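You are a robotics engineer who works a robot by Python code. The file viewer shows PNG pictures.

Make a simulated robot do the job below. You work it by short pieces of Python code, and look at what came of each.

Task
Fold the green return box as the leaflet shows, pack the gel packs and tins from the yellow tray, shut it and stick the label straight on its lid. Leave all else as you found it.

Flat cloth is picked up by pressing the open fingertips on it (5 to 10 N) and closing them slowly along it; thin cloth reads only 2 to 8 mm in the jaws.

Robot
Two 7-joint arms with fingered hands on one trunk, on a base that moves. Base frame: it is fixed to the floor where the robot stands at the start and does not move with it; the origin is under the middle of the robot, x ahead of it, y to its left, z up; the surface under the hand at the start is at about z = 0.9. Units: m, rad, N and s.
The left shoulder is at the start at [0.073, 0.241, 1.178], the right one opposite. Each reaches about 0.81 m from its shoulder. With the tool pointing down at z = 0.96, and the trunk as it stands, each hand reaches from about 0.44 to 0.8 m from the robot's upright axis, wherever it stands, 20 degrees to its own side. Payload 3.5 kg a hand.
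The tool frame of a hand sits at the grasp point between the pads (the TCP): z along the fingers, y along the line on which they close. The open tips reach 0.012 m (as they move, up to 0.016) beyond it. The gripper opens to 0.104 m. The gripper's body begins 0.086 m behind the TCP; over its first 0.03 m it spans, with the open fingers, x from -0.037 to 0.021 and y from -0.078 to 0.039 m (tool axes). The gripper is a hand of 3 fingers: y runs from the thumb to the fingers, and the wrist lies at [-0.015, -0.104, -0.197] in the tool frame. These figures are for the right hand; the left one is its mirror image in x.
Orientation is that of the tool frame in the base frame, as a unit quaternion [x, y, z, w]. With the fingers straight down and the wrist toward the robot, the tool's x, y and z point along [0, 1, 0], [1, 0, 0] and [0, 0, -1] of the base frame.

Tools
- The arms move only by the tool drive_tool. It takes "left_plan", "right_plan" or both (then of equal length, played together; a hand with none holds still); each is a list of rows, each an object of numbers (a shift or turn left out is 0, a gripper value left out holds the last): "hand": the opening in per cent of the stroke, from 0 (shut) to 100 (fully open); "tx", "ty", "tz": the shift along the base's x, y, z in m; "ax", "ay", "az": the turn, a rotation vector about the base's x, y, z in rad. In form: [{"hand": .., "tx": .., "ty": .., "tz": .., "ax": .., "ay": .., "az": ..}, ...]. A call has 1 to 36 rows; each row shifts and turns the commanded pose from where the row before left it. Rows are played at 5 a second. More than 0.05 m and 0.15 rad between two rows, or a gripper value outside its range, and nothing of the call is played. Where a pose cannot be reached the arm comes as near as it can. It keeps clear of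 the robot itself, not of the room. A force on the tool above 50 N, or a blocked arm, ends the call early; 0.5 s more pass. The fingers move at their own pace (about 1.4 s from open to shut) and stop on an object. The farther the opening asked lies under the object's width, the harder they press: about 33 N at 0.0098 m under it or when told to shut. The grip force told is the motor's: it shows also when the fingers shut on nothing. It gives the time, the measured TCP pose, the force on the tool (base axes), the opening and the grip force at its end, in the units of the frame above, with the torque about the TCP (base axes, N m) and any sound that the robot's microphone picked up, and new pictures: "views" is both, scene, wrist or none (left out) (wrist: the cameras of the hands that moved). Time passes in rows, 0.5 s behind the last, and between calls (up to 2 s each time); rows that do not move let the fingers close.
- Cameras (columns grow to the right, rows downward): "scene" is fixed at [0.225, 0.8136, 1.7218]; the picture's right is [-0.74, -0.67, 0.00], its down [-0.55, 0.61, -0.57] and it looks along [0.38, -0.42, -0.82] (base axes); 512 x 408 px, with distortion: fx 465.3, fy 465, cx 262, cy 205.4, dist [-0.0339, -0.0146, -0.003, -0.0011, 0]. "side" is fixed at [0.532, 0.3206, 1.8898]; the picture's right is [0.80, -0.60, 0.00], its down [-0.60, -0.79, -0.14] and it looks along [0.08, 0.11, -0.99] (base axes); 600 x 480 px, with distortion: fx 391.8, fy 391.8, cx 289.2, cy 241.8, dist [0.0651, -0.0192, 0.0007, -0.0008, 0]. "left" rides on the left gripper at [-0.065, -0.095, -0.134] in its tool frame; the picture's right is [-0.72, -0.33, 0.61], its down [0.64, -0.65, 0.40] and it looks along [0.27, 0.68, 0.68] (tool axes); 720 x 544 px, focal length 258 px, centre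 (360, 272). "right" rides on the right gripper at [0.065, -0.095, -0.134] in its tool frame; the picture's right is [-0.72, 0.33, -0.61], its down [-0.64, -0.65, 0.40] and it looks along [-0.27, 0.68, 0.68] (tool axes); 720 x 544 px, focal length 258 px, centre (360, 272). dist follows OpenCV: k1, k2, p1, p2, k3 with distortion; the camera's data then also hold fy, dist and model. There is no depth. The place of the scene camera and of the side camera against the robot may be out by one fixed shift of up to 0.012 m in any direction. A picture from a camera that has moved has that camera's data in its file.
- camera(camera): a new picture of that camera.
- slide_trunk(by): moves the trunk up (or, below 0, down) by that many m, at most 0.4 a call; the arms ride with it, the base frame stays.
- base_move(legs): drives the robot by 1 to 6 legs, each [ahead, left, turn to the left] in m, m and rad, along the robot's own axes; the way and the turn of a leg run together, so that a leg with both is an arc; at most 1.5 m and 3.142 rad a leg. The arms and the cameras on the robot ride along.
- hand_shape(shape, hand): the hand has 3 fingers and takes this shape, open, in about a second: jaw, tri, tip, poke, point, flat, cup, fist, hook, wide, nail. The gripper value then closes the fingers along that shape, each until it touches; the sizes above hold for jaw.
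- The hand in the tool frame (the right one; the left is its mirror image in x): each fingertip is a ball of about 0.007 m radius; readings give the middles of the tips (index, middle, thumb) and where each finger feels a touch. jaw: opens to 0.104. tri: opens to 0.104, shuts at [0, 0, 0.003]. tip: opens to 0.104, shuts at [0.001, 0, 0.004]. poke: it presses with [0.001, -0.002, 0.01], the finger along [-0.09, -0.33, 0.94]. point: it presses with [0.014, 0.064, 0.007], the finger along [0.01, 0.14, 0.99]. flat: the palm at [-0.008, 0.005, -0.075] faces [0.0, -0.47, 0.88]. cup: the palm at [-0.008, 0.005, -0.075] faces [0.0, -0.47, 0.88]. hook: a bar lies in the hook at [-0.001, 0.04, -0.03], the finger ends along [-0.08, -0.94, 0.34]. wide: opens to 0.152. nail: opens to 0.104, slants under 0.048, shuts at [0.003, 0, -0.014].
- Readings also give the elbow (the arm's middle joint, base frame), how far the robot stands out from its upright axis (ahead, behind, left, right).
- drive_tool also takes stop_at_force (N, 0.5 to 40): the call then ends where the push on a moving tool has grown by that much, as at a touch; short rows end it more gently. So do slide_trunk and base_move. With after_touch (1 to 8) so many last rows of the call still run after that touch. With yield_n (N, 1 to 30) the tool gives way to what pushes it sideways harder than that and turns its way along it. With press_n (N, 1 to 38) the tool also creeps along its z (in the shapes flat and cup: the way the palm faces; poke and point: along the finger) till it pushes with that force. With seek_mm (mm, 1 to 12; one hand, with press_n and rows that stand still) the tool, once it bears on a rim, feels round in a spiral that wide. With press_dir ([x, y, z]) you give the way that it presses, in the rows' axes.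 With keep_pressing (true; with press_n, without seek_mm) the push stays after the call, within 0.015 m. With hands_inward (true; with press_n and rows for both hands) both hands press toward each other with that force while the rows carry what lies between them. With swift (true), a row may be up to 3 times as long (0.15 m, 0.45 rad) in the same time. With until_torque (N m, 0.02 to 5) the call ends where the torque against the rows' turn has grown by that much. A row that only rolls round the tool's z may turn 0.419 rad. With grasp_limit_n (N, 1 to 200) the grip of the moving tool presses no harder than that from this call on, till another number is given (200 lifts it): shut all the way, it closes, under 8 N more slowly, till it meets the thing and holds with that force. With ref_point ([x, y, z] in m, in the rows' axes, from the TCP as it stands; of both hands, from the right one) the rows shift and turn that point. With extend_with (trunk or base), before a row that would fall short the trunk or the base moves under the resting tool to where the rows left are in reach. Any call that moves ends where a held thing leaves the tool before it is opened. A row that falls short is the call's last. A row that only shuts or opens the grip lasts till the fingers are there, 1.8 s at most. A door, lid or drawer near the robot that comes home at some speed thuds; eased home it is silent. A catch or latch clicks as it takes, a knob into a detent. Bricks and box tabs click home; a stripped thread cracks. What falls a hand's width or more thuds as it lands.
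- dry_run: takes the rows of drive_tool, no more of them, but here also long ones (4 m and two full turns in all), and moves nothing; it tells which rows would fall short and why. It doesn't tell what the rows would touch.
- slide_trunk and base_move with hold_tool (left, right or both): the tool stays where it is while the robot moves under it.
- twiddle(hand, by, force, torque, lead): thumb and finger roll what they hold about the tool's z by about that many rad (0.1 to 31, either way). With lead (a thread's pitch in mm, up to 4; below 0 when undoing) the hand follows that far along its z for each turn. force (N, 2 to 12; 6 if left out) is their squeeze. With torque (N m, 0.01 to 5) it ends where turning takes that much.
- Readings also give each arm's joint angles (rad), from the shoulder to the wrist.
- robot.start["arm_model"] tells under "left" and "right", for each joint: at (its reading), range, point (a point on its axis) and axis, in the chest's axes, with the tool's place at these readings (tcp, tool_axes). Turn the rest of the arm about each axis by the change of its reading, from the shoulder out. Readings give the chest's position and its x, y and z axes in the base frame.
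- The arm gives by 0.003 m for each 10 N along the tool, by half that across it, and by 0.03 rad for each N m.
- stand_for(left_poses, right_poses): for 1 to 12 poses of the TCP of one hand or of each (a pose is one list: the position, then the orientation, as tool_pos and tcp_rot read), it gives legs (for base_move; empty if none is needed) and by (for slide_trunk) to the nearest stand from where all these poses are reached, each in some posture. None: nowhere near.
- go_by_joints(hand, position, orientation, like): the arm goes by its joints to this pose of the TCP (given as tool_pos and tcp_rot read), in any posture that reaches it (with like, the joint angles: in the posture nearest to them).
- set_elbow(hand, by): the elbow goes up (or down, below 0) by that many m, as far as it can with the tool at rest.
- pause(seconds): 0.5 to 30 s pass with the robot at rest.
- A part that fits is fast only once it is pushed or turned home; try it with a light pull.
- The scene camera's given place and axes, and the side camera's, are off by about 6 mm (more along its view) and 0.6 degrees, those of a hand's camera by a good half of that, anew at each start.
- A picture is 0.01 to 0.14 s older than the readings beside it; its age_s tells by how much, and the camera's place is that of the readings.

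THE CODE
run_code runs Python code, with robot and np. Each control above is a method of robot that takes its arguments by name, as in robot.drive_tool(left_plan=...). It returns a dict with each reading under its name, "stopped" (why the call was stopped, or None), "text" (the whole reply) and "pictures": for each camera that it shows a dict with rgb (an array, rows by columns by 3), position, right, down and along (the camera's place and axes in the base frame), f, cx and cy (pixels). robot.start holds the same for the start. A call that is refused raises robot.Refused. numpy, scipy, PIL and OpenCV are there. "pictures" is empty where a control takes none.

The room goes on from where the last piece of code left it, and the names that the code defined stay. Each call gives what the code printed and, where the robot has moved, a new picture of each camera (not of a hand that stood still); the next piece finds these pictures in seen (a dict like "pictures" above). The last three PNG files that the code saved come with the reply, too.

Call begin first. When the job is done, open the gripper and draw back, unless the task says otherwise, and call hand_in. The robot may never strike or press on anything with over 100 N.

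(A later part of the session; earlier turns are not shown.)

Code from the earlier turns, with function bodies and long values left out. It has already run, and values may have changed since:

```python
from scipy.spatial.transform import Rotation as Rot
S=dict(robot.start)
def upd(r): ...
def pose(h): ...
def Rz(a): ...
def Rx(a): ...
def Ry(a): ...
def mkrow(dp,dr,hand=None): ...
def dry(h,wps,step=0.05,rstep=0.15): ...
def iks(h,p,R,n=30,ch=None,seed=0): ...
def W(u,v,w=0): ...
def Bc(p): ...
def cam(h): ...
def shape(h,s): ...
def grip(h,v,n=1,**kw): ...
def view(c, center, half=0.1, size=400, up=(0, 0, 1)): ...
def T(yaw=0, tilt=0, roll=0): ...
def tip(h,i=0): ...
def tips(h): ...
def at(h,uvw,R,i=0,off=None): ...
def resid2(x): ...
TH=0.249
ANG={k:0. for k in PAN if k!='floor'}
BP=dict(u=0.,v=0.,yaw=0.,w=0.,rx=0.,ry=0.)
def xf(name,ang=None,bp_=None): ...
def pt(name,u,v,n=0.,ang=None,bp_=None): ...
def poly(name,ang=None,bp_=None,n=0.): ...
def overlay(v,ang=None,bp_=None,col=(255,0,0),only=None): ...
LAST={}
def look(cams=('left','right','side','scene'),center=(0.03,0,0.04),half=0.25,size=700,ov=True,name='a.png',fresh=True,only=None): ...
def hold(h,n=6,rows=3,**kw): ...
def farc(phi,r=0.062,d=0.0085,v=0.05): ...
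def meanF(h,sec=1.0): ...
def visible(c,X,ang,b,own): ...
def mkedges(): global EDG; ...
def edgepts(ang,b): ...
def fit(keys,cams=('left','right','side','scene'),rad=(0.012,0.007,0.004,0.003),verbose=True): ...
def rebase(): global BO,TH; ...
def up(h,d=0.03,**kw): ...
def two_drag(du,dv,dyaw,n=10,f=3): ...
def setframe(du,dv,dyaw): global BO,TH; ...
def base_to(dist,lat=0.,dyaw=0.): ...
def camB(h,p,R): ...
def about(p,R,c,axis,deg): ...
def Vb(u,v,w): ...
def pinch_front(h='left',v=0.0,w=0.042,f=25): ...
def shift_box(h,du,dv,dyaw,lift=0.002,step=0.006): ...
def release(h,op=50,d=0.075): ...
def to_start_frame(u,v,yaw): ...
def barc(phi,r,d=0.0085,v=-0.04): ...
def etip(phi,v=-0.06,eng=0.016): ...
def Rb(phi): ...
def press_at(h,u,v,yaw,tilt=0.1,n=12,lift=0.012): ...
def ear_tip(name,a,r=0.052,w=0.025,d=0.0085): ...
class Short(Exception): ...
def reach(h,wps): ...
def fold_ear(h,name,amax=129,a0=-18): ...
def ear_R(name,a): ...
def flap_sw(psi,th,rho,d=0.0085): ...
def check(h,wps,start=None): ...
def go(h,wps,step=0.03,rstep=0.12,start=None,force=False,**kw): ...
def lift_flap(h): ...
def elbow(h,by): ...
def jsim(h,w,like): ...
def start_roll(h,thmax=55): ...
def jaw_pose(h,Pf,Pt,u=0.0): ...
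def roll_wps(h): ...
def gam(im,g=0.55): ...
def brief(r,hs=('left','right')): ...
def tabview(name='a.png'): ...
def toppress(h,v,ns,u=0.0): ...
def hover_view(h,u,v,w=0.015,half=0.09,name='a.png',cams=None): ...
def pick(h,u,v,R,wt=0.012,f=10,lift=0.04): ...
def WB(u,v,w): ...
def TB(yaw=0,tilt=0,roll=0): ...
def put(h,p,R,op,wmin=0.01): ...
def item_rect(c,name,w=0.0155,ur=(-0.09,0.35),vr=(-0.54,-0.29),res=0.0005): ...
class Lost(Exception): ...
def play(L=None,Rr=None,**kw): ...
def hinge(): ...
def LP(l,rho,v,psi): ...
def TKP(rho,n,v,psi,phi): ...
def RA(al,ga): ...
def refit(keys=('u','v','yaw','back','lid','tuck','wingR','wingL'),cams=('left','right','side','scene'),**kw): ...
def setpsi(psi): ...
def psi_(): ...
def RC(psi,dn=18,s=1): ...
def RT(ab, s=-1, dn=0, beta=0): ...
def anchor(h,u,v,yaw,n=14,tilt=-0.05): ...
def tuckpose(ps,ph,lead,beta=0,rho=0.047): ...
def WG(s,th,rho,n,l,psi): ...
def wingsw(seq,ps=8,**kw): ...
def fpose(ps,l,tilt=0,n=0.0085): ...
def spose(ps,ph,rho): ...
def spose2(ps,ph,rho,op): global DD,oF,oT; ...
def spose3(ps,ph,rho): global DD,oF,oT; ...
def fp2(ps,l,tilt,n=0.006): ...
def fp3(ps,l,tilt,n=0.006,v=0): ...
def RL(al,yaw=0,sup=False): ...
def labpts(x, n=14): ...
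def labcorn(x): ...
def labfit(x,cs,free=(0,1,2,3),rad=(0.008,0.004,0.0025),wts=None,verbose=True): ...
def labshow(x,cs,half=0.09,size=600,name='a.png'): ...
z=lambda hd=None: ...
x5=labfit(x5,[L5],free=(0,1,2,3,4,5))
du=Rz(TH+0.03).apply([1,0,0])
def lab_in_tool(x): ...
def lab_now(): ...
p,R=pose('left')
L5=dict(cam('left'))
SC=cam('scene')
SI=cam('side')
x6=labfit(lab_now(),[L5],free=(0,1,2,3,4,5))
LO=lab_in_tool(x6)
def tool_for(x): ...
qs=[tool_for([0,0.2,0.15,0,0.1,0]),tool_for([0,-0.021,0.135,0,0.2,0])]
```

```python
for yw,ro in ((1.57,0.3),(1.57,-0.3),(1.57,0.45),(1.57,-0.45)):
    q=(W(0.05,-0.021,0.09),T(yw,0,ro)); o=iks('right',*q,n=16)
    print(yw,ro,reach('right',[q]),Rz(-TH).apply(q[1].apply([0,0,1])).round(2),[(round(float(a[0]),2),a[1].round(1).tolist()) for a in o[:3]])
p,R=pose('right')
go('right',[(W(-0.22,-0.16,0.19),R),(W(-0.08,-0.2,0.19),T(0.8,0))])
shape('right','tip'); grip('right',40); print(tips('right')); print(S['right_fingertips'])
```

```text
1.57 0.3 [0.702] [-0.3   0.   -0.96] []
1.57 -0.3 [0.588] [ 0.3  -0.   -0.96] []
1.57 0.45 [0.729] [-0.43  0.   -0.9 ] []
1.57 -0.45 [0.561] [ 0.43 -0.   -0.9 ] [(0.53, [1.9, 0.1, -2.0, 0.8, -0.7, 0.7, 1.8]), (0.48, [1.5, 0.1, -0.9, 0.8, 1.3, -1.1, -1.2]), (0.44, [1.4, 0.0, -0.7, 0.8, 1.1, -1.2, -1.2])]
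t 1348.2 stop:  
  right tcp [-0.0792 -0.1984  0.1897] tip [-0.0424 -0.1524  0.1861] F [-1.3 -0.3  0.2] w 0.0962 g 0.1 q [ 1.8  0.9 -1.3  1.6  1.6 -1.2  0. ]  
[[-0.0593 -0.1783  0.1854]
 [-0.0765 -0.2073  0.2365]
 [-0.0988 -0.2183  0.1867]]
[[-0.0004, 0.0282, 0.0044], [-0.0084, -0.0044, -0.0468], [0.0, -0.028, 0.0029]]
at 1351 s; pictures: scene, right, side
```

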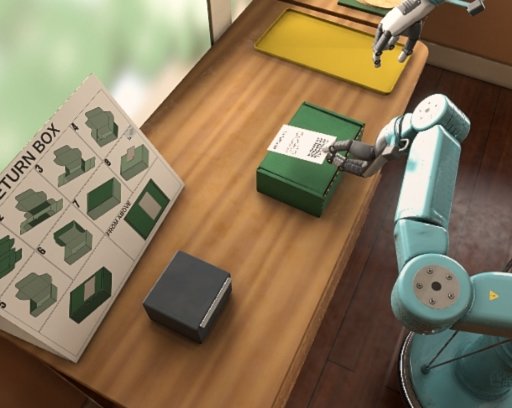

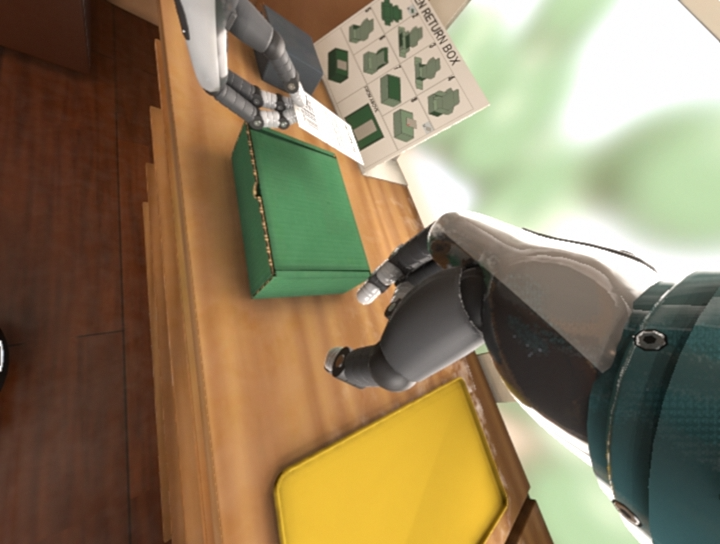

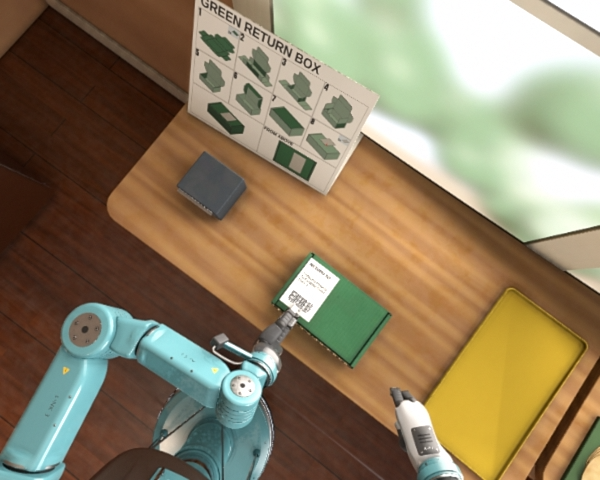

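```python
r=upd(robot.base_move(legs=[[0.055,-0.03,0]])); brief(r)
L5=LAST['left']=dict(cam('left'))
x6=labfit(lab_now(),[L5],free=(0,1,2,3,4,5)); LO=lab_in_tool(x6); print(LO[0],LO[1].as_matrix().round(3))
qs=[tool_for([0,-0.021,0.125,0,0.2,0])]
print(reach('left',qs)); rr=dry('left',qs)
go('left',qs,step=0.015)
L5=LAST['left']=dict(cam('left')); SC=cam('scene'); SI=cam('side'); RI=cam('right')
print(lab_now().round(4))
x6=labfit(lab_now(),[L5],free=(0,1,2,3,4,5))
xs=labfit(lab_now(),[SI,SC],free=(0,1,2,3,4,5))
labshow(x6,[L5,SC,SI,RI],size=700,half=0.14)
```

```text
t 1352.1 stop:  
  left tcp [0.0048 0.0395 0.1534] tip [0.006  0.0443 0.1482] F [-0.2  0.1  0.2] w 0.0041 g 12.2 q [ 1.6  0.4 -1.4  1.8  0.8 -1.6 -1.8] touch [[-0.0046, -0.0001, 0.0013], [0.0111, 0.0005, 0.0019], [-0.0011, 0.0005, 0.0013]]
  right tcp [-0.021  -0.2272  0.191 ] tip [-0.001  -0.2073  0.1867] F [-0.8  0.5 -0.6] w 0.0414 g 0.1 q [ 1.8  0.9 -1.3  1.6  1.6 -1.2  0. ]  
label [ 0.0573  0.0386  0.1439  0.0111  0.1632 -0.0071  0.116   0.0765] n [47] med 0.11
[ 0.0015 -0.0018  0.0533] [[ 0.    -0.999  0.043]
 [-0.052 -0.042 -0.998]
 [ 0.999 -0.002 -0.052]]
[0.383]
every row is in reach
left fingertips at the last pose, as now bent (base frame): [[0.55, 0.21, 1.031], [0.555, 0.196, 1.031], [0.554, 0.207, 1.042]]
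t 1353.9 stop:  
  left tcp [-0.0513 -0.0195  0.1367] tip [-0.0501 -0.0136  0.132 ] F [-0.4  0.2  0. ] w 0.0033 g 12.3 q [ 1.6  0.2 -1.4  1.9  0.8 -1.7 -1.6] touch [[-0.0057, -0.0001, 0.0018], [0.0116, 0.0003, 0.0025], [-0.0012, 0.0001, 0.0021]]
[ 0.0007 -0.0211  0.1253 -0.0018  0.1992  0.0011  0.116   0.0765]
label [-0.0009 -0.0194  0.1246 -0.0016  0.1983  0.0295  0.116   0.0765] n [45] med 0.09
label [ 0.0018 -0.0199  0.1265 -0.0039  0.2209  0.0169  0.116   0.0765] n [56, 53] med 0.14
at 1354 s; pictures: scene, right, left, side, a.png
```

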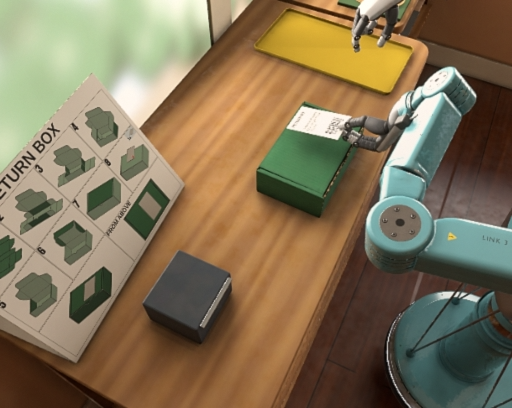

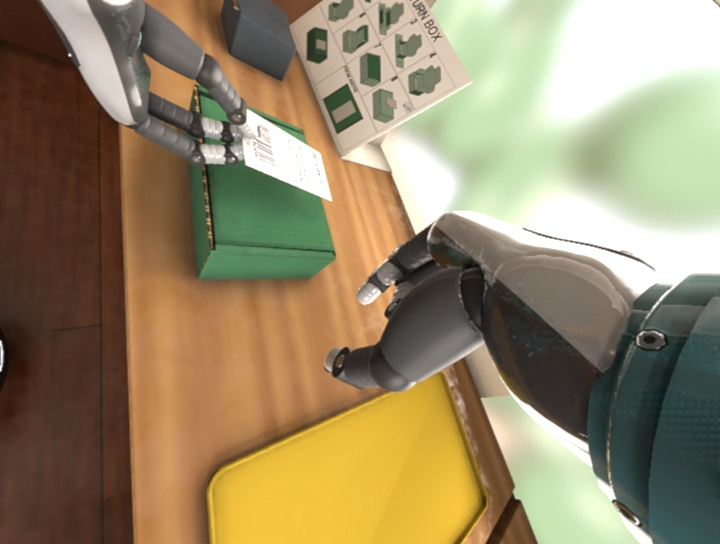

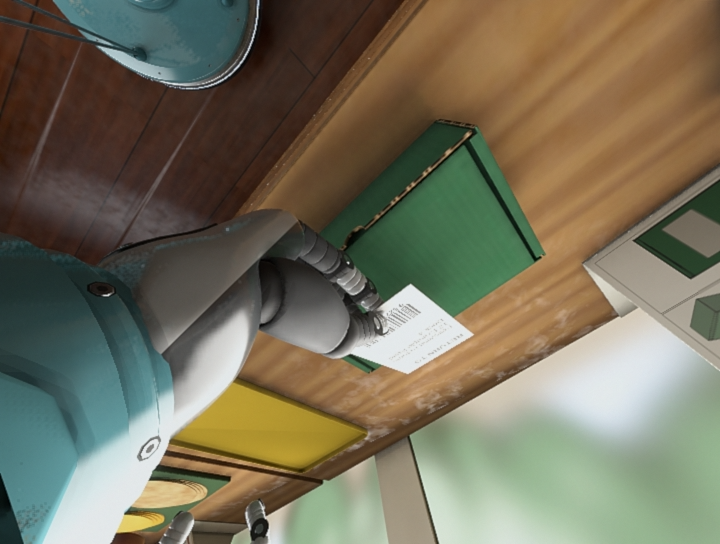

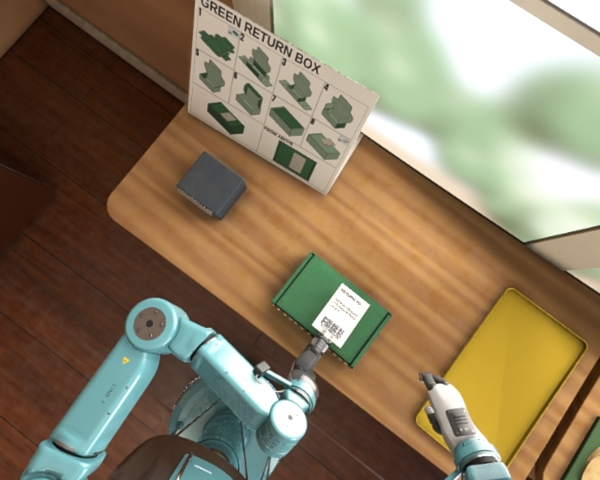

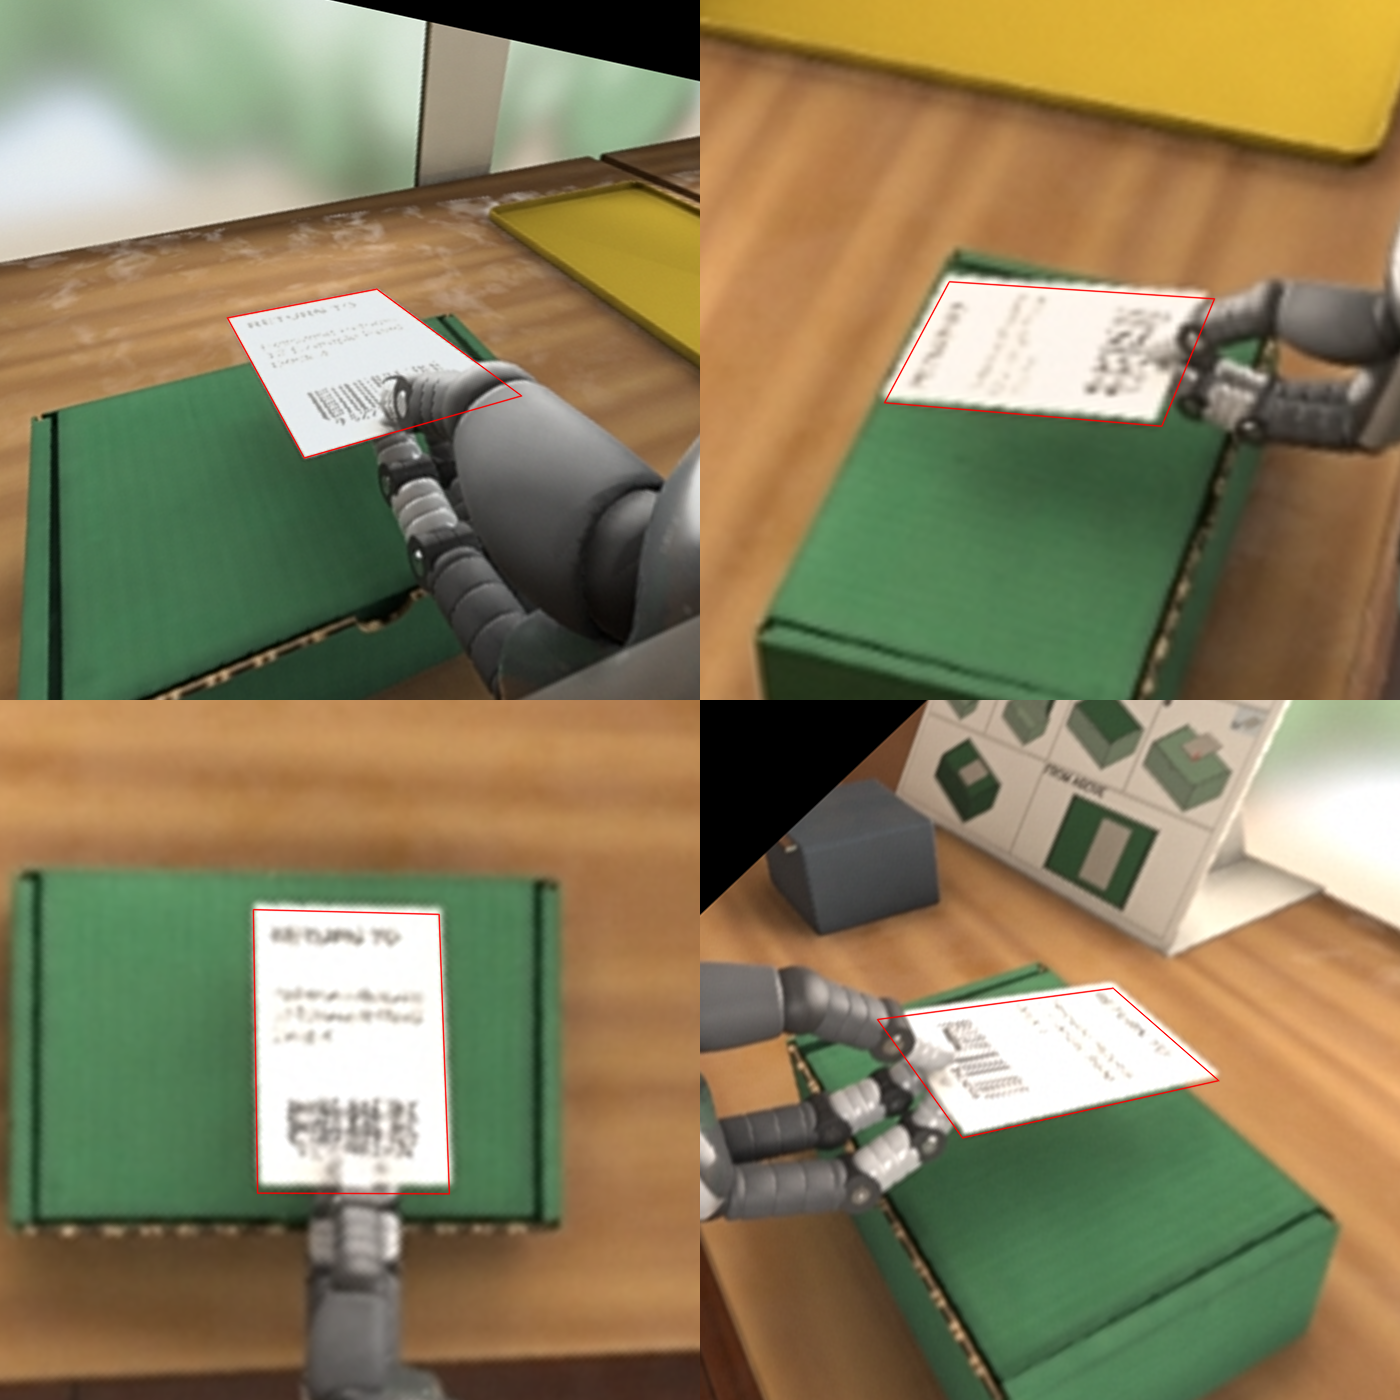

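```python
LAST['right']=RI; LAST['side']=SI; LAST['scene']=SC
sv=(dict(BP),dict(ANG))
for cams in (('side','scene'),('left',),('right',),('left','right','side','scene')):
    BP.update(sv[0]); fit(['u','v','yaw'],cams=cams,rad=(0.005,0.003))
LO=lab_in_tool(x6)
go('left',[tool_for([0.0,-0.021,0.096,0,0.21,0])],step=0.005,stop_at_force=2)
RH=T(1.57,0,-0.25)
qs=[(W(0.04,-0.16,0.17),T(1.3,0,-0.2)),(W(0.06,-0.021,0.125),RH)]
print(reach('right',qs)); rr=dry('right',qs)
if 'every row' in rr['text']: go('right',qs,step=0.02)
L5=LAST['left']=dict(cam('left')); SC=cam('scene'); SI=cam('side'); RI=cam('right')
print(lab_now().round(4))
x6=labfit(lab_now(),[L5],free=(0,1,2,3,4,5))
labshow(x6,[L5,SC,SI,RI],size=700,half=0.12)
```

```text
fit {'u': -0.0001, 'v': 0.0018, 'yaw': 0.0004} n 473 med 0.42
fit {'u': -0.004, 'v': 0.0023, 'yaw': -0.0017} n 142 med 0.26
fit {'u': -0.0025, 'v': -0.0025, 'yaw': -0.0055} n 180 med 0.33
fit {'u': -0.0013, 'v': 0.0018, 'yaw': 0.0006} n 778 med 0.61
t 1356.2 stop:  
  left tcp [-0.0499 -0.021   0.1089] tip [-0.0489 -0.0153  0.104 ] F [ 0.4 -0.2  0.2] w 0.0033 g 11.6 q [ 1.5  0.2 -1.4  1.9  0.7 -1.7 -1.6] touch [[-0.0052, 0.0004, 0.0023], [0.0122, 0.0006, 0.003], [-0.0015, -0.0001, 0.002]]
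[0.507 0.561]
every row is in reach
right fingertips at the last pose, as now bent (base frame): [[0.652, 0.26, 1.021], [0.657, 0.228, 1.072], [0.666, 0.206, 1.022]]
t 1359.3 stop:  
  right tcp [ 0.0577 -0.0206  0.1241] tip [0.0592 0.0076 0.12  ] F [1.  0.4 0.2] w 0.0414 g 0.0 q [ 1.7  0.1 -1.3  0.8  1.7 -1.2 -1. ]  
[ 0.0001 -0.0209  0.0962  0.0043  0.2108 -0.0006  0.116   0.0765]
label [-0.0002 -0.0197  0.0965  0.0044  0.2093 -0.0032  0.116   0.0765] n [45] med 0.07
at 1359 s; pictures: scene, right, left, side, a.png
```

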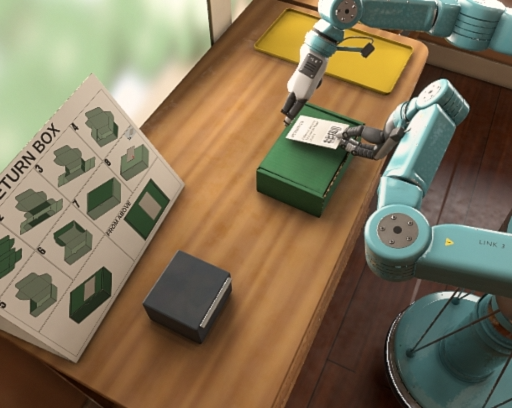

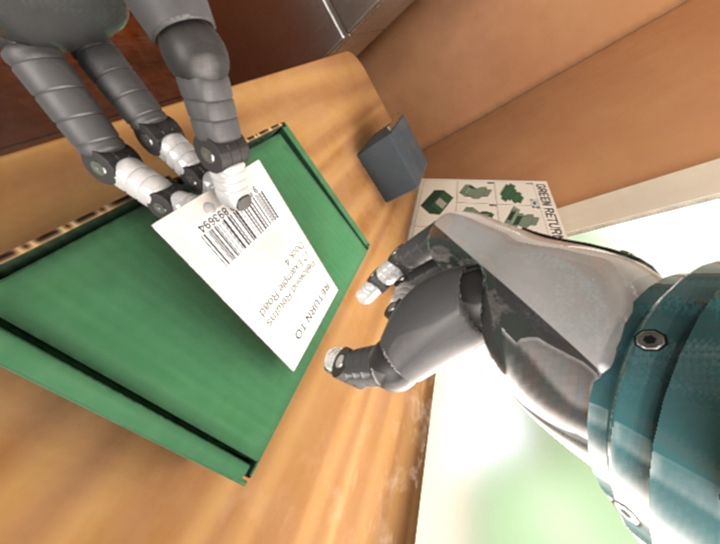

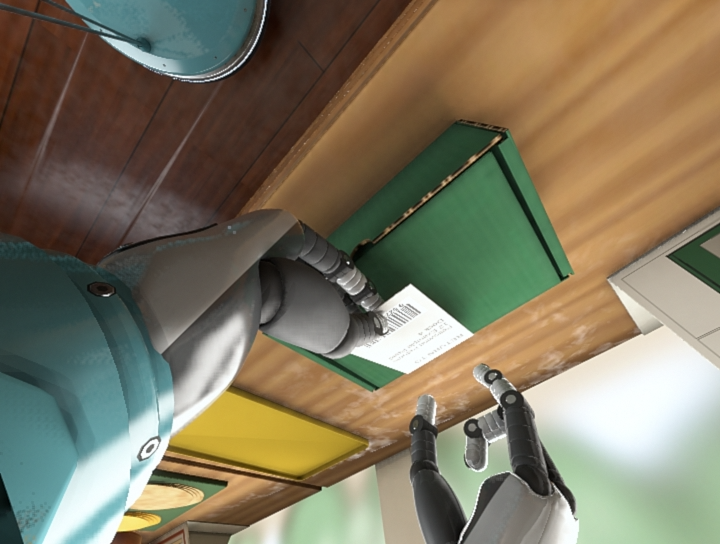

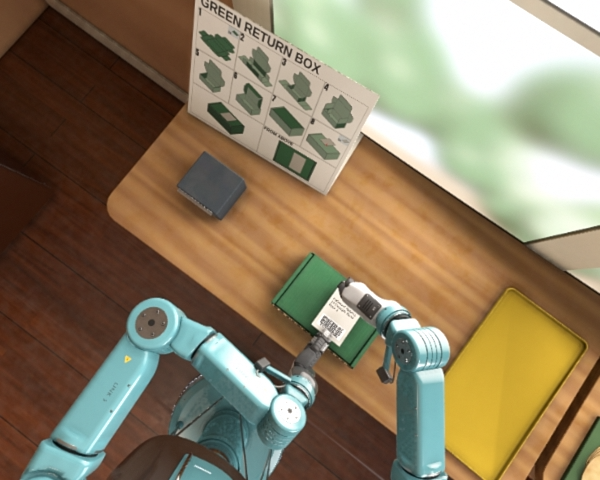

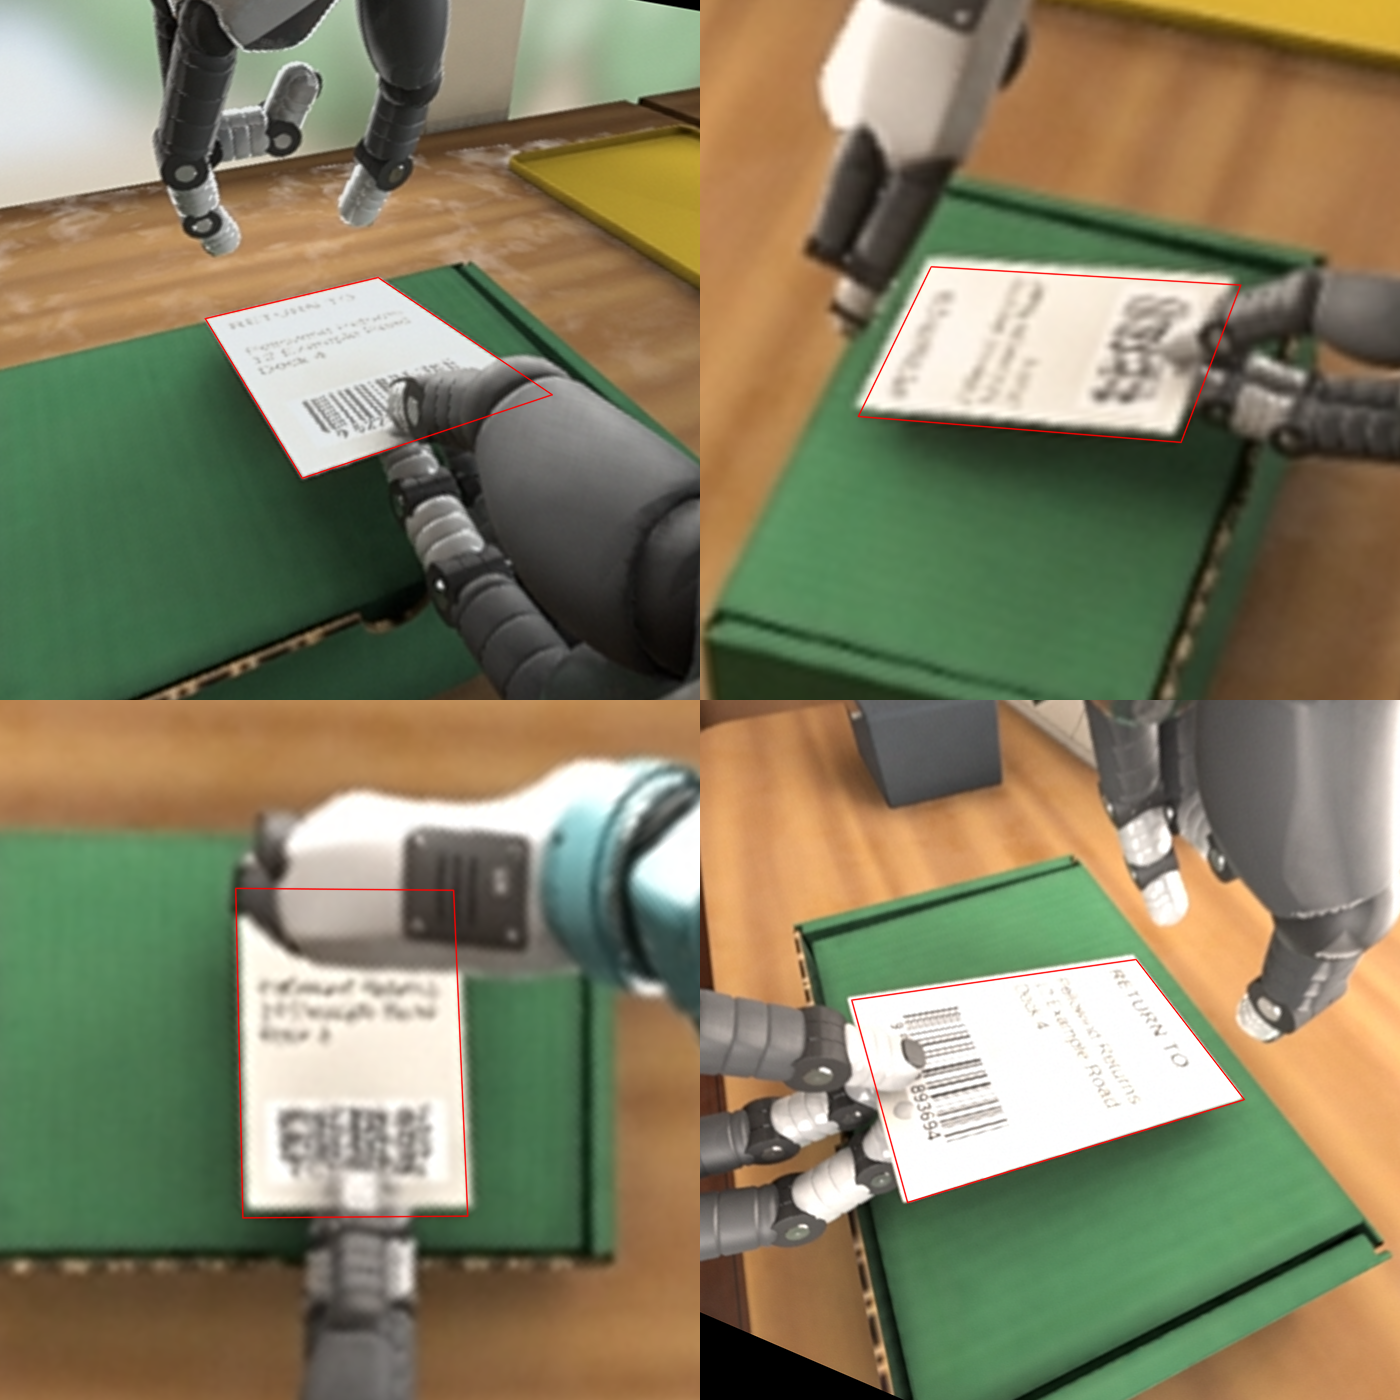

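```python
LAST['right']=RI; LAST['side']=SI; LAST['scene']=SC
def relmeas(x,groups=(('left',),('right',),('side','scene')),free=(0,1,2,3,4,5)):
    out=[]
    for cams in groups:
        BP.update(u=0,v=0,yaw=0,w=0); fit(['u','v','yaw','w'],cams=cams,rad=(0.005,0.003,0.002),verbose=False)
        y=labfit(x,[LAST[k] for k in cams],free=free,rad=(0.005,0.003,0.002),verbose=False)
        rel=y[:6]-[BP['u'],BP['v'],BP['w'],BP['yaw'],0,0]; out.append(rel)
        print(cams,'box',np.round([BP['u'],BP['v'],BP['w'],BP['yaw']],4),'label rel',rel.round(4))
    BP.update(u=0,v=0,yaw=0,w=0)
    return np.array(out)
rel=relmeas(x6)
print(ANG)
```

```text
('left',) box [-0.0029 -0.0001 -0.0022  0.006 ] label rel [ 0.0027 -0.0196  0.0987 -0.0013  0.2094 -0.0034]
('right',) box [-0.0031 -0.001   0.0018 -0.0024] label rel [ 0.0021 -0.0188  0.0966  0.0118  0.2083  0.0151]
('side', 'scene') box [-0.0005  0.0026  0.0019 -0.0016] label rel [ 0.0029 -0.0231  0.0973  0.0004  0.2283 -0.0108]
{'front': 92, 'back': np.float64(89.00856409336814), 'lid': np.float64(91.9614928076408), 'tuck': 90, 'efL': np.float64(87.96567620580986), 'ebL': np.float64(89.3070687821517), 'sideL': np.float64(91.54051468692096), 'spL': 90, 'inL': 90, 'wingL': np.float64(89.73135040228881), 'efR': np.float64(90.38953887540335), 'ebR': np.float64(86.33755864003847), 'sideR': np.float64(87.99610827061969), 'spR': 90, 'inR': 90, 'wingR': np.float64(93.31918826903839)}
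at 1359 s; pictures: none, as the robot has not moved
```

```python
du=Rz(TH).apply([1,0,0]); dv=Rz(TH).apply([0,1,0])
r=play(L=[mkrow(-du*0.0003+[0,0,-0.002],[0,0,-0.0006])]*4+[z(),z()],stop_at_force=2)
for k in ('left','right','side','scene'): LAST[k]=cam(k)
LO0=LO; rel=relmeas(lab_now())
x6=labfit(lab_now(),[LAST['left']],free=(0,1,2,3,4,5))
labshow(x6,[LAST['left'],LAST['right']],size=700,half=0.10)
```

```text
t 1360.8 stop: stopped in row 5 (left hand): the force on the tool changed by as much as was asked; the commanded pose now li 
  left tcp [-0.0518 -0.0219  0.1037] tip [-0.0513 -0.0176  0.098 ] F [-1.3 -1.   1.4] w 0.0033 g 11.3 q [ 1.5  0.2 -1.4  1.9  0.7 -1.7 -1.6] touch [[-0.0036, -0.0002, 0.0024], [0.0116, 0.002, 0.0026], [-0.0007, 0.0008, 0.0024]]
('left',) box [-0.0026  0.0003 -0.0028  0.0071] label rel [ 0.0015 -0.0213  0.0926  0.0001  0.211  -0.0226]
('right',) box [-0.003   0.0006  0.0019 -0.0008] label rel [ 0.0008 -0.0201  0.0901  0.0113  0.212  -0.0083]
('side', 'scene') box [-0.0004  0.0027  0.002  -0.0004] label rel [ 0.0016 -0.0248  0.091  -0.0016  0.2338 -0.0338]
label [-0.0013 -0.0211  0.0898  0.0081  0.2111 -0.023   0.116   0.0765] n [46] med 0.1
at 1361 s; pictures: scene, left, side, a.png
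```

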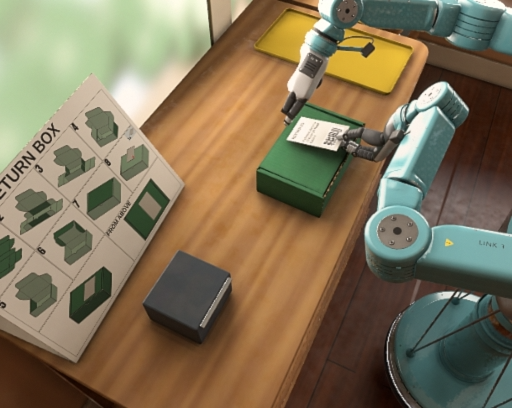

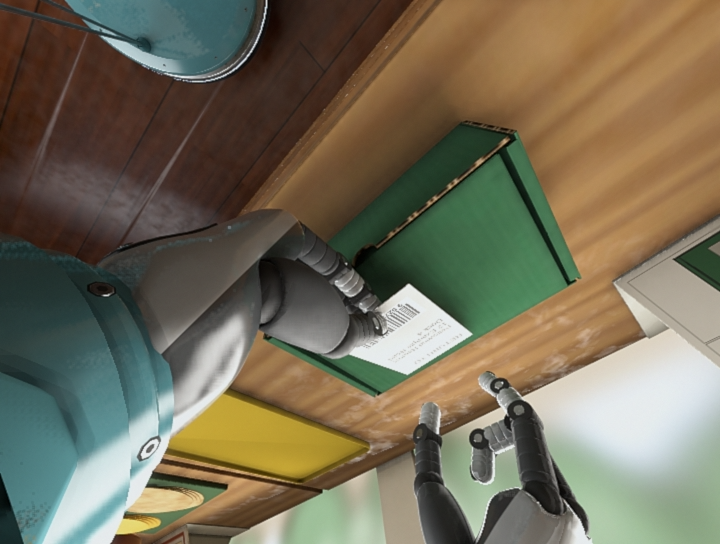

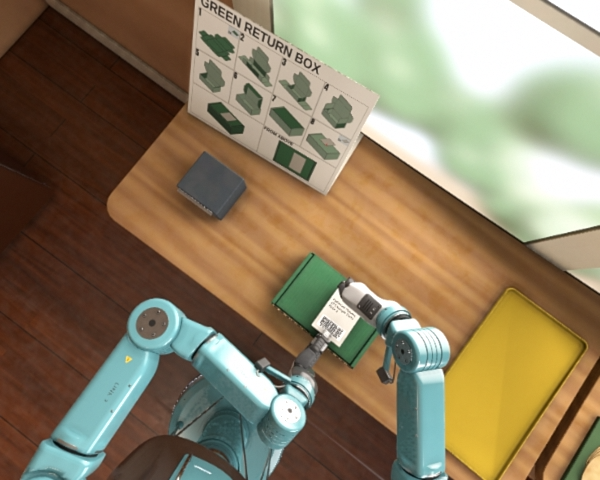

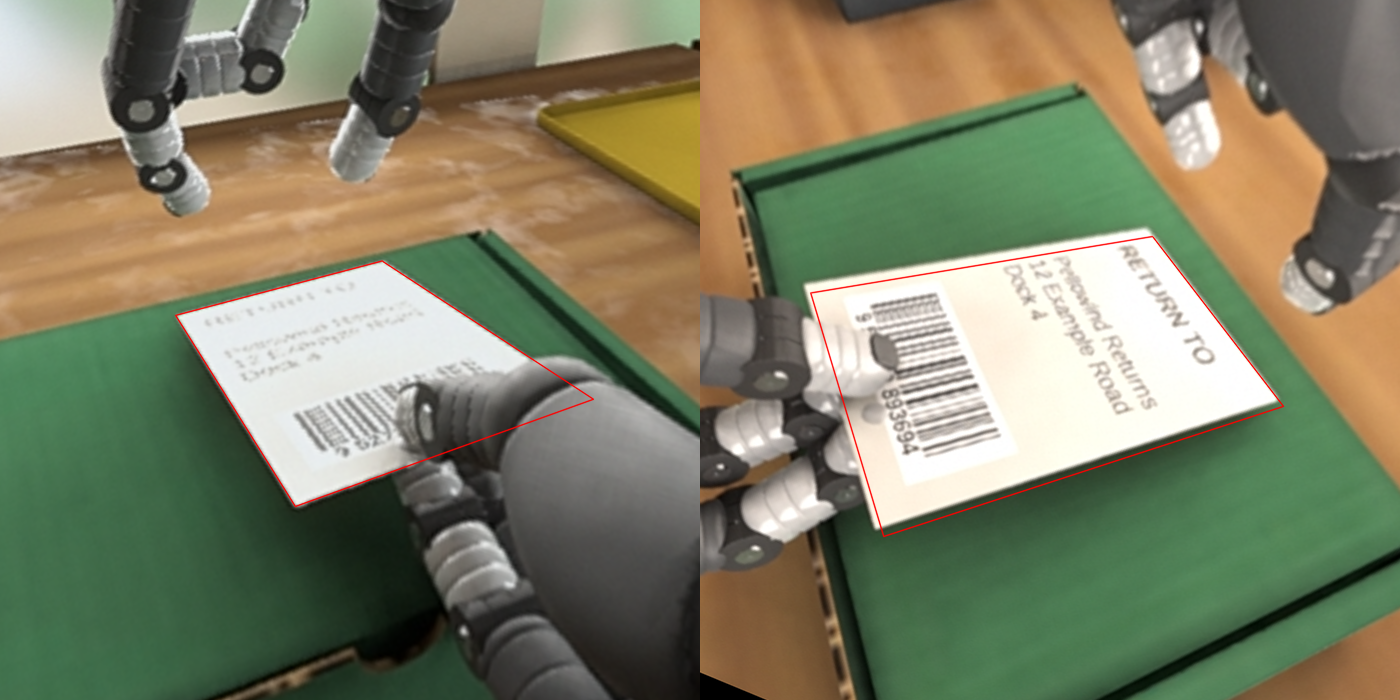

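```python
r=play(L=[mkrow(dv*0.0003+[0,0,0.0002],dv*0.009+du*0.007-np.array([0,0,0.001]))]*3+[z(),z()])
for k in ('left','right','side','scene'): LAST[k]=cam(k)
rel=relmeas(lab_now())
xr=labfit(lab_now(),[LAST['right']],free=(0,1,2,3,4,5))
far=xr[0]+0.058*np.cos(xr[4]); print('far edge in right cam frame',far, xr[2]-0.058*np.sin(xr[4]))
oM=(np.array(S['right_fingertips'][0])+np.array(S['right_fingertips'][2]))/2
RH=T(1.57,0,-0.25)*Rot.from_rotvec([0,0,0])
q=at('right',np.array([far-0.007,xr[1],0.094]),T(1.57,0.025,-0.25),off=oM)
go('right',[q],step=0.01); print(tips('right'))
for k in ('left','right'): LAST[k]=cam(k)
labshow(xr,[LAST['left'],LAST['right']],size=700,half=0.10)
```

```text
t 1361.9 stop:  
  left tcp [-0.0528 -0.0199  0.1045] tip [-0.0523 -0.0154  0.0989] F [ 0.5 -0.1  0.3] w 0.0035 g 11.8 q [ 1.5  0.2 -1.4  1.9  0.8 -1.7 -1.6] touch [[-0.0038, -0.0001, 0.0017], [0.0104, 0.0011, 0.0028], [-0.0014, 0.0, 0.0021]]
('left',) box [-0.0038  0.002  -0.0002 -0.0021] label rel [ 0.0024 -0.0229  0.0899  0.0149  0.2344  0.0377]
('right',) box [-0.0032  0.0006  0.002  -0.0022] label rel [ 0.0006 -0.0193  0.0896  0.0205  0.2361  0.0565]
('side', 'scene') box [-0.0005  0.0026  0.0021 -0.0008] label rel [ 0.0013 -0.0239  0.0897  0.0099  0.2531  0.0302]
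label [-0.0027 -0.0187  0.0916  0.0185  0.2355  0.0571  0.116   0.0765] n [52] med 0.12
far edge in right cam frame 0.053738351190402336 0.07804238589531765
t 1363.1 stop:  
  right tcp [ 0.0456 -0.0187  0.0975] tip [0.0468 0.0096 0.0939] F [0.1 0.2 0.4] w 0.0414 g 0.0 q [ 1.6  0.2 -1.3  0.9  1.7 -1.1 -1. ]  
[[ 0.0468  0.0096  0.0939]
 [ 0.0424 -0.024   0.1448]
 [ 0.0466 -0.0466  0.0942]]
at 1363 s; pictures: scene, right, left, side, a.png
```

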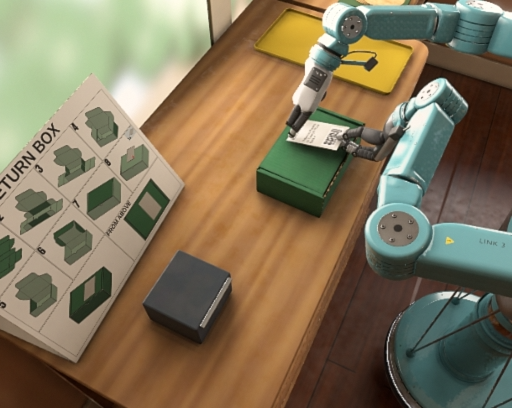

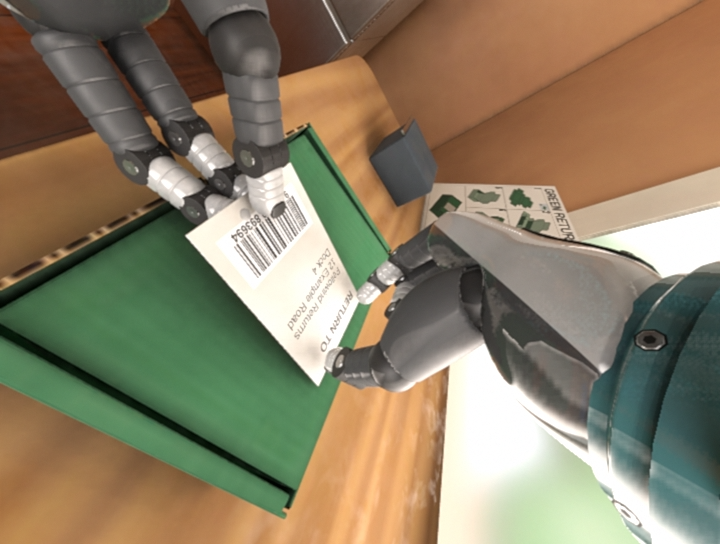

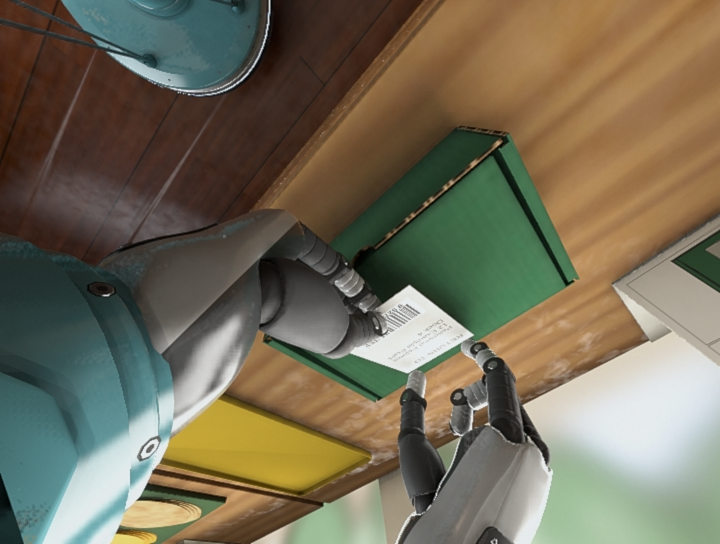

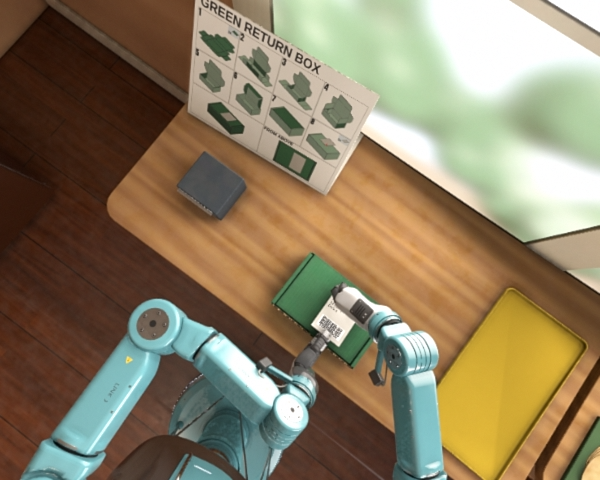

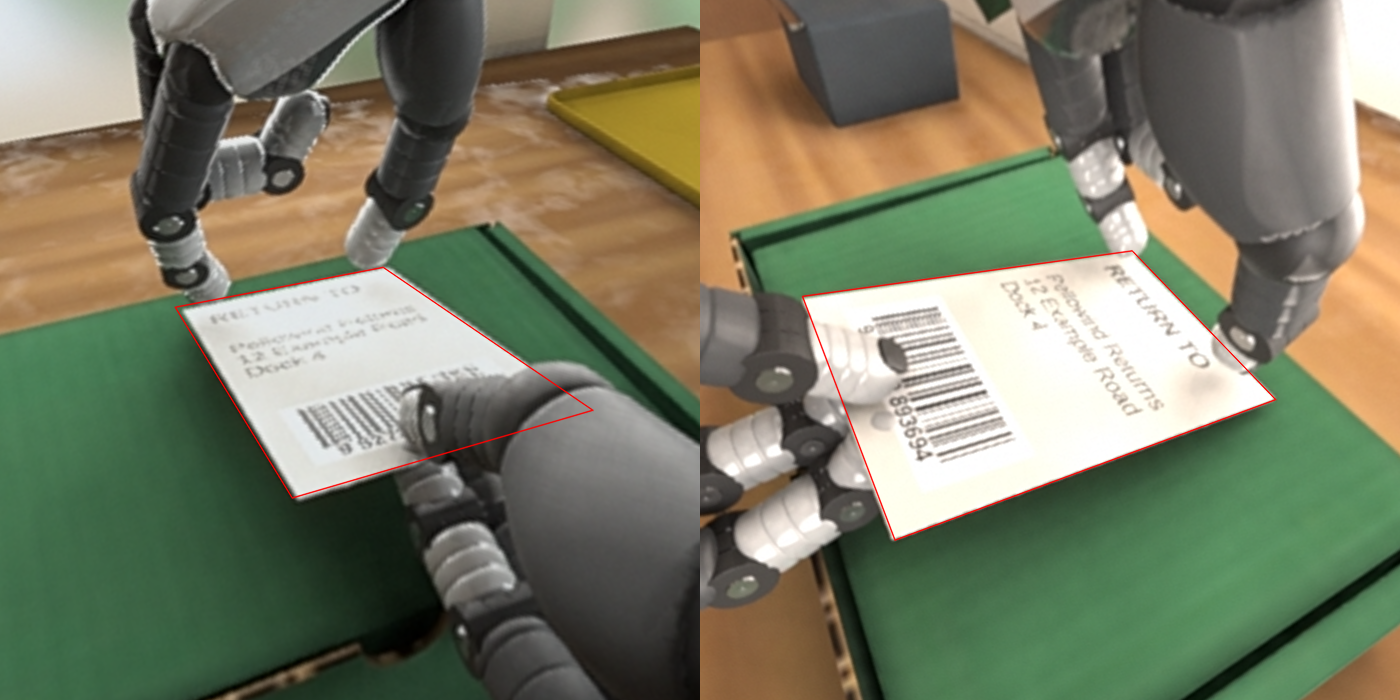

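```python
r=play(L=[mkrow(dv*0.0004,-du*0.008-np.array([0,0,0.005]))]*2+[z(),z()])
r=play(Rr=[mkrow([0,0,-0.0015],[0,0,0])]*8,stop_at_force=1.5)
r=hold('right',n=3,rows=5)
print(tips('right'))
for k in ('left','right','side','scene'): LAST[k]=cam(k)
x7=lab_now(); rel=relmeas(x7)
xr=labfit(x7,[LAST['right']],free=(0,1,2,3,4,5))
labshow(xr,[LAST['left'],LAST['right']],size=700,half=0.10)
```

```text
t 1364.0 stop:  
  left tcp [-0.0513 -0.0184  0.1051] tip [-0.0509 -0.0141  0.0995] F [-0.4  0.2  0.7] w 0.0035 g 11.7 q [ 1.5  0.2 -1.4  1.9  0.8 -1.7 -1.6] touch [[-0.0043, -0.0003, 0.0015], [0.0109, 0.0004, 0.003], [-0.001, 0.0001, 0.0018]]
t 1366.2 stop: stopped in row 8 (right hand): the force on the tool changed by as much as was asked; the commanded pose now l 
  right tcp [ 0.0458 -0.0187  0.0898] tip [0.047  0.0096 0.0862] F [0.6 0.2 0.2] w 0.0424 g 0.1 q [ 1.6  0.2 -1.3  0.9  1.7 -1.1 -1. ] touch [-, -, [0.0027, -0.0327, 0.012]]
t 1367.5 stop:  
  right tcp [ 0.0458 -0.0189  0.0895] tip [0.0469 0.0093 0.0859] F [ 0.4 -1.   2.2] w 0.0431 g 0.2 q [ 1.6  0.2 -1.3  0.9  1.7 -1.1 -1. ] touch [-, -, [0.0038, -0.0318, 0.0123]]
[[ 0.0469  0.0093  0.0859]
 [ 0.0426 -0.0243  0.1368]
 [ 0.0462 -0.0474  0.0869]]
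('left',) box [-0.003  -0.0005 -0.0021  0.0022] label rel [-0.0085 -0.0162  0.0984 -0.0066  0.2922  0.0797]
('right',) box [-0.0032 -0.0011  0.0011  0.0028] label rel [ 0.0008 -0.0192  0.0882  0.0069  0.2903  0.0066]
('side', 'scene') box [-0.0003  0.0027  0.0023  0.0016] label rel [ 0.0024 -0.0223  0.0879  0.0305  0.2483  0.0027]
label [-0.0024 -0.0203  0.0891  0.0093  0.2896  0.0071  0.116   0.0765] n [51] med 0.13
at 1367 s; pictures: scene, right, left, side, a.png
```

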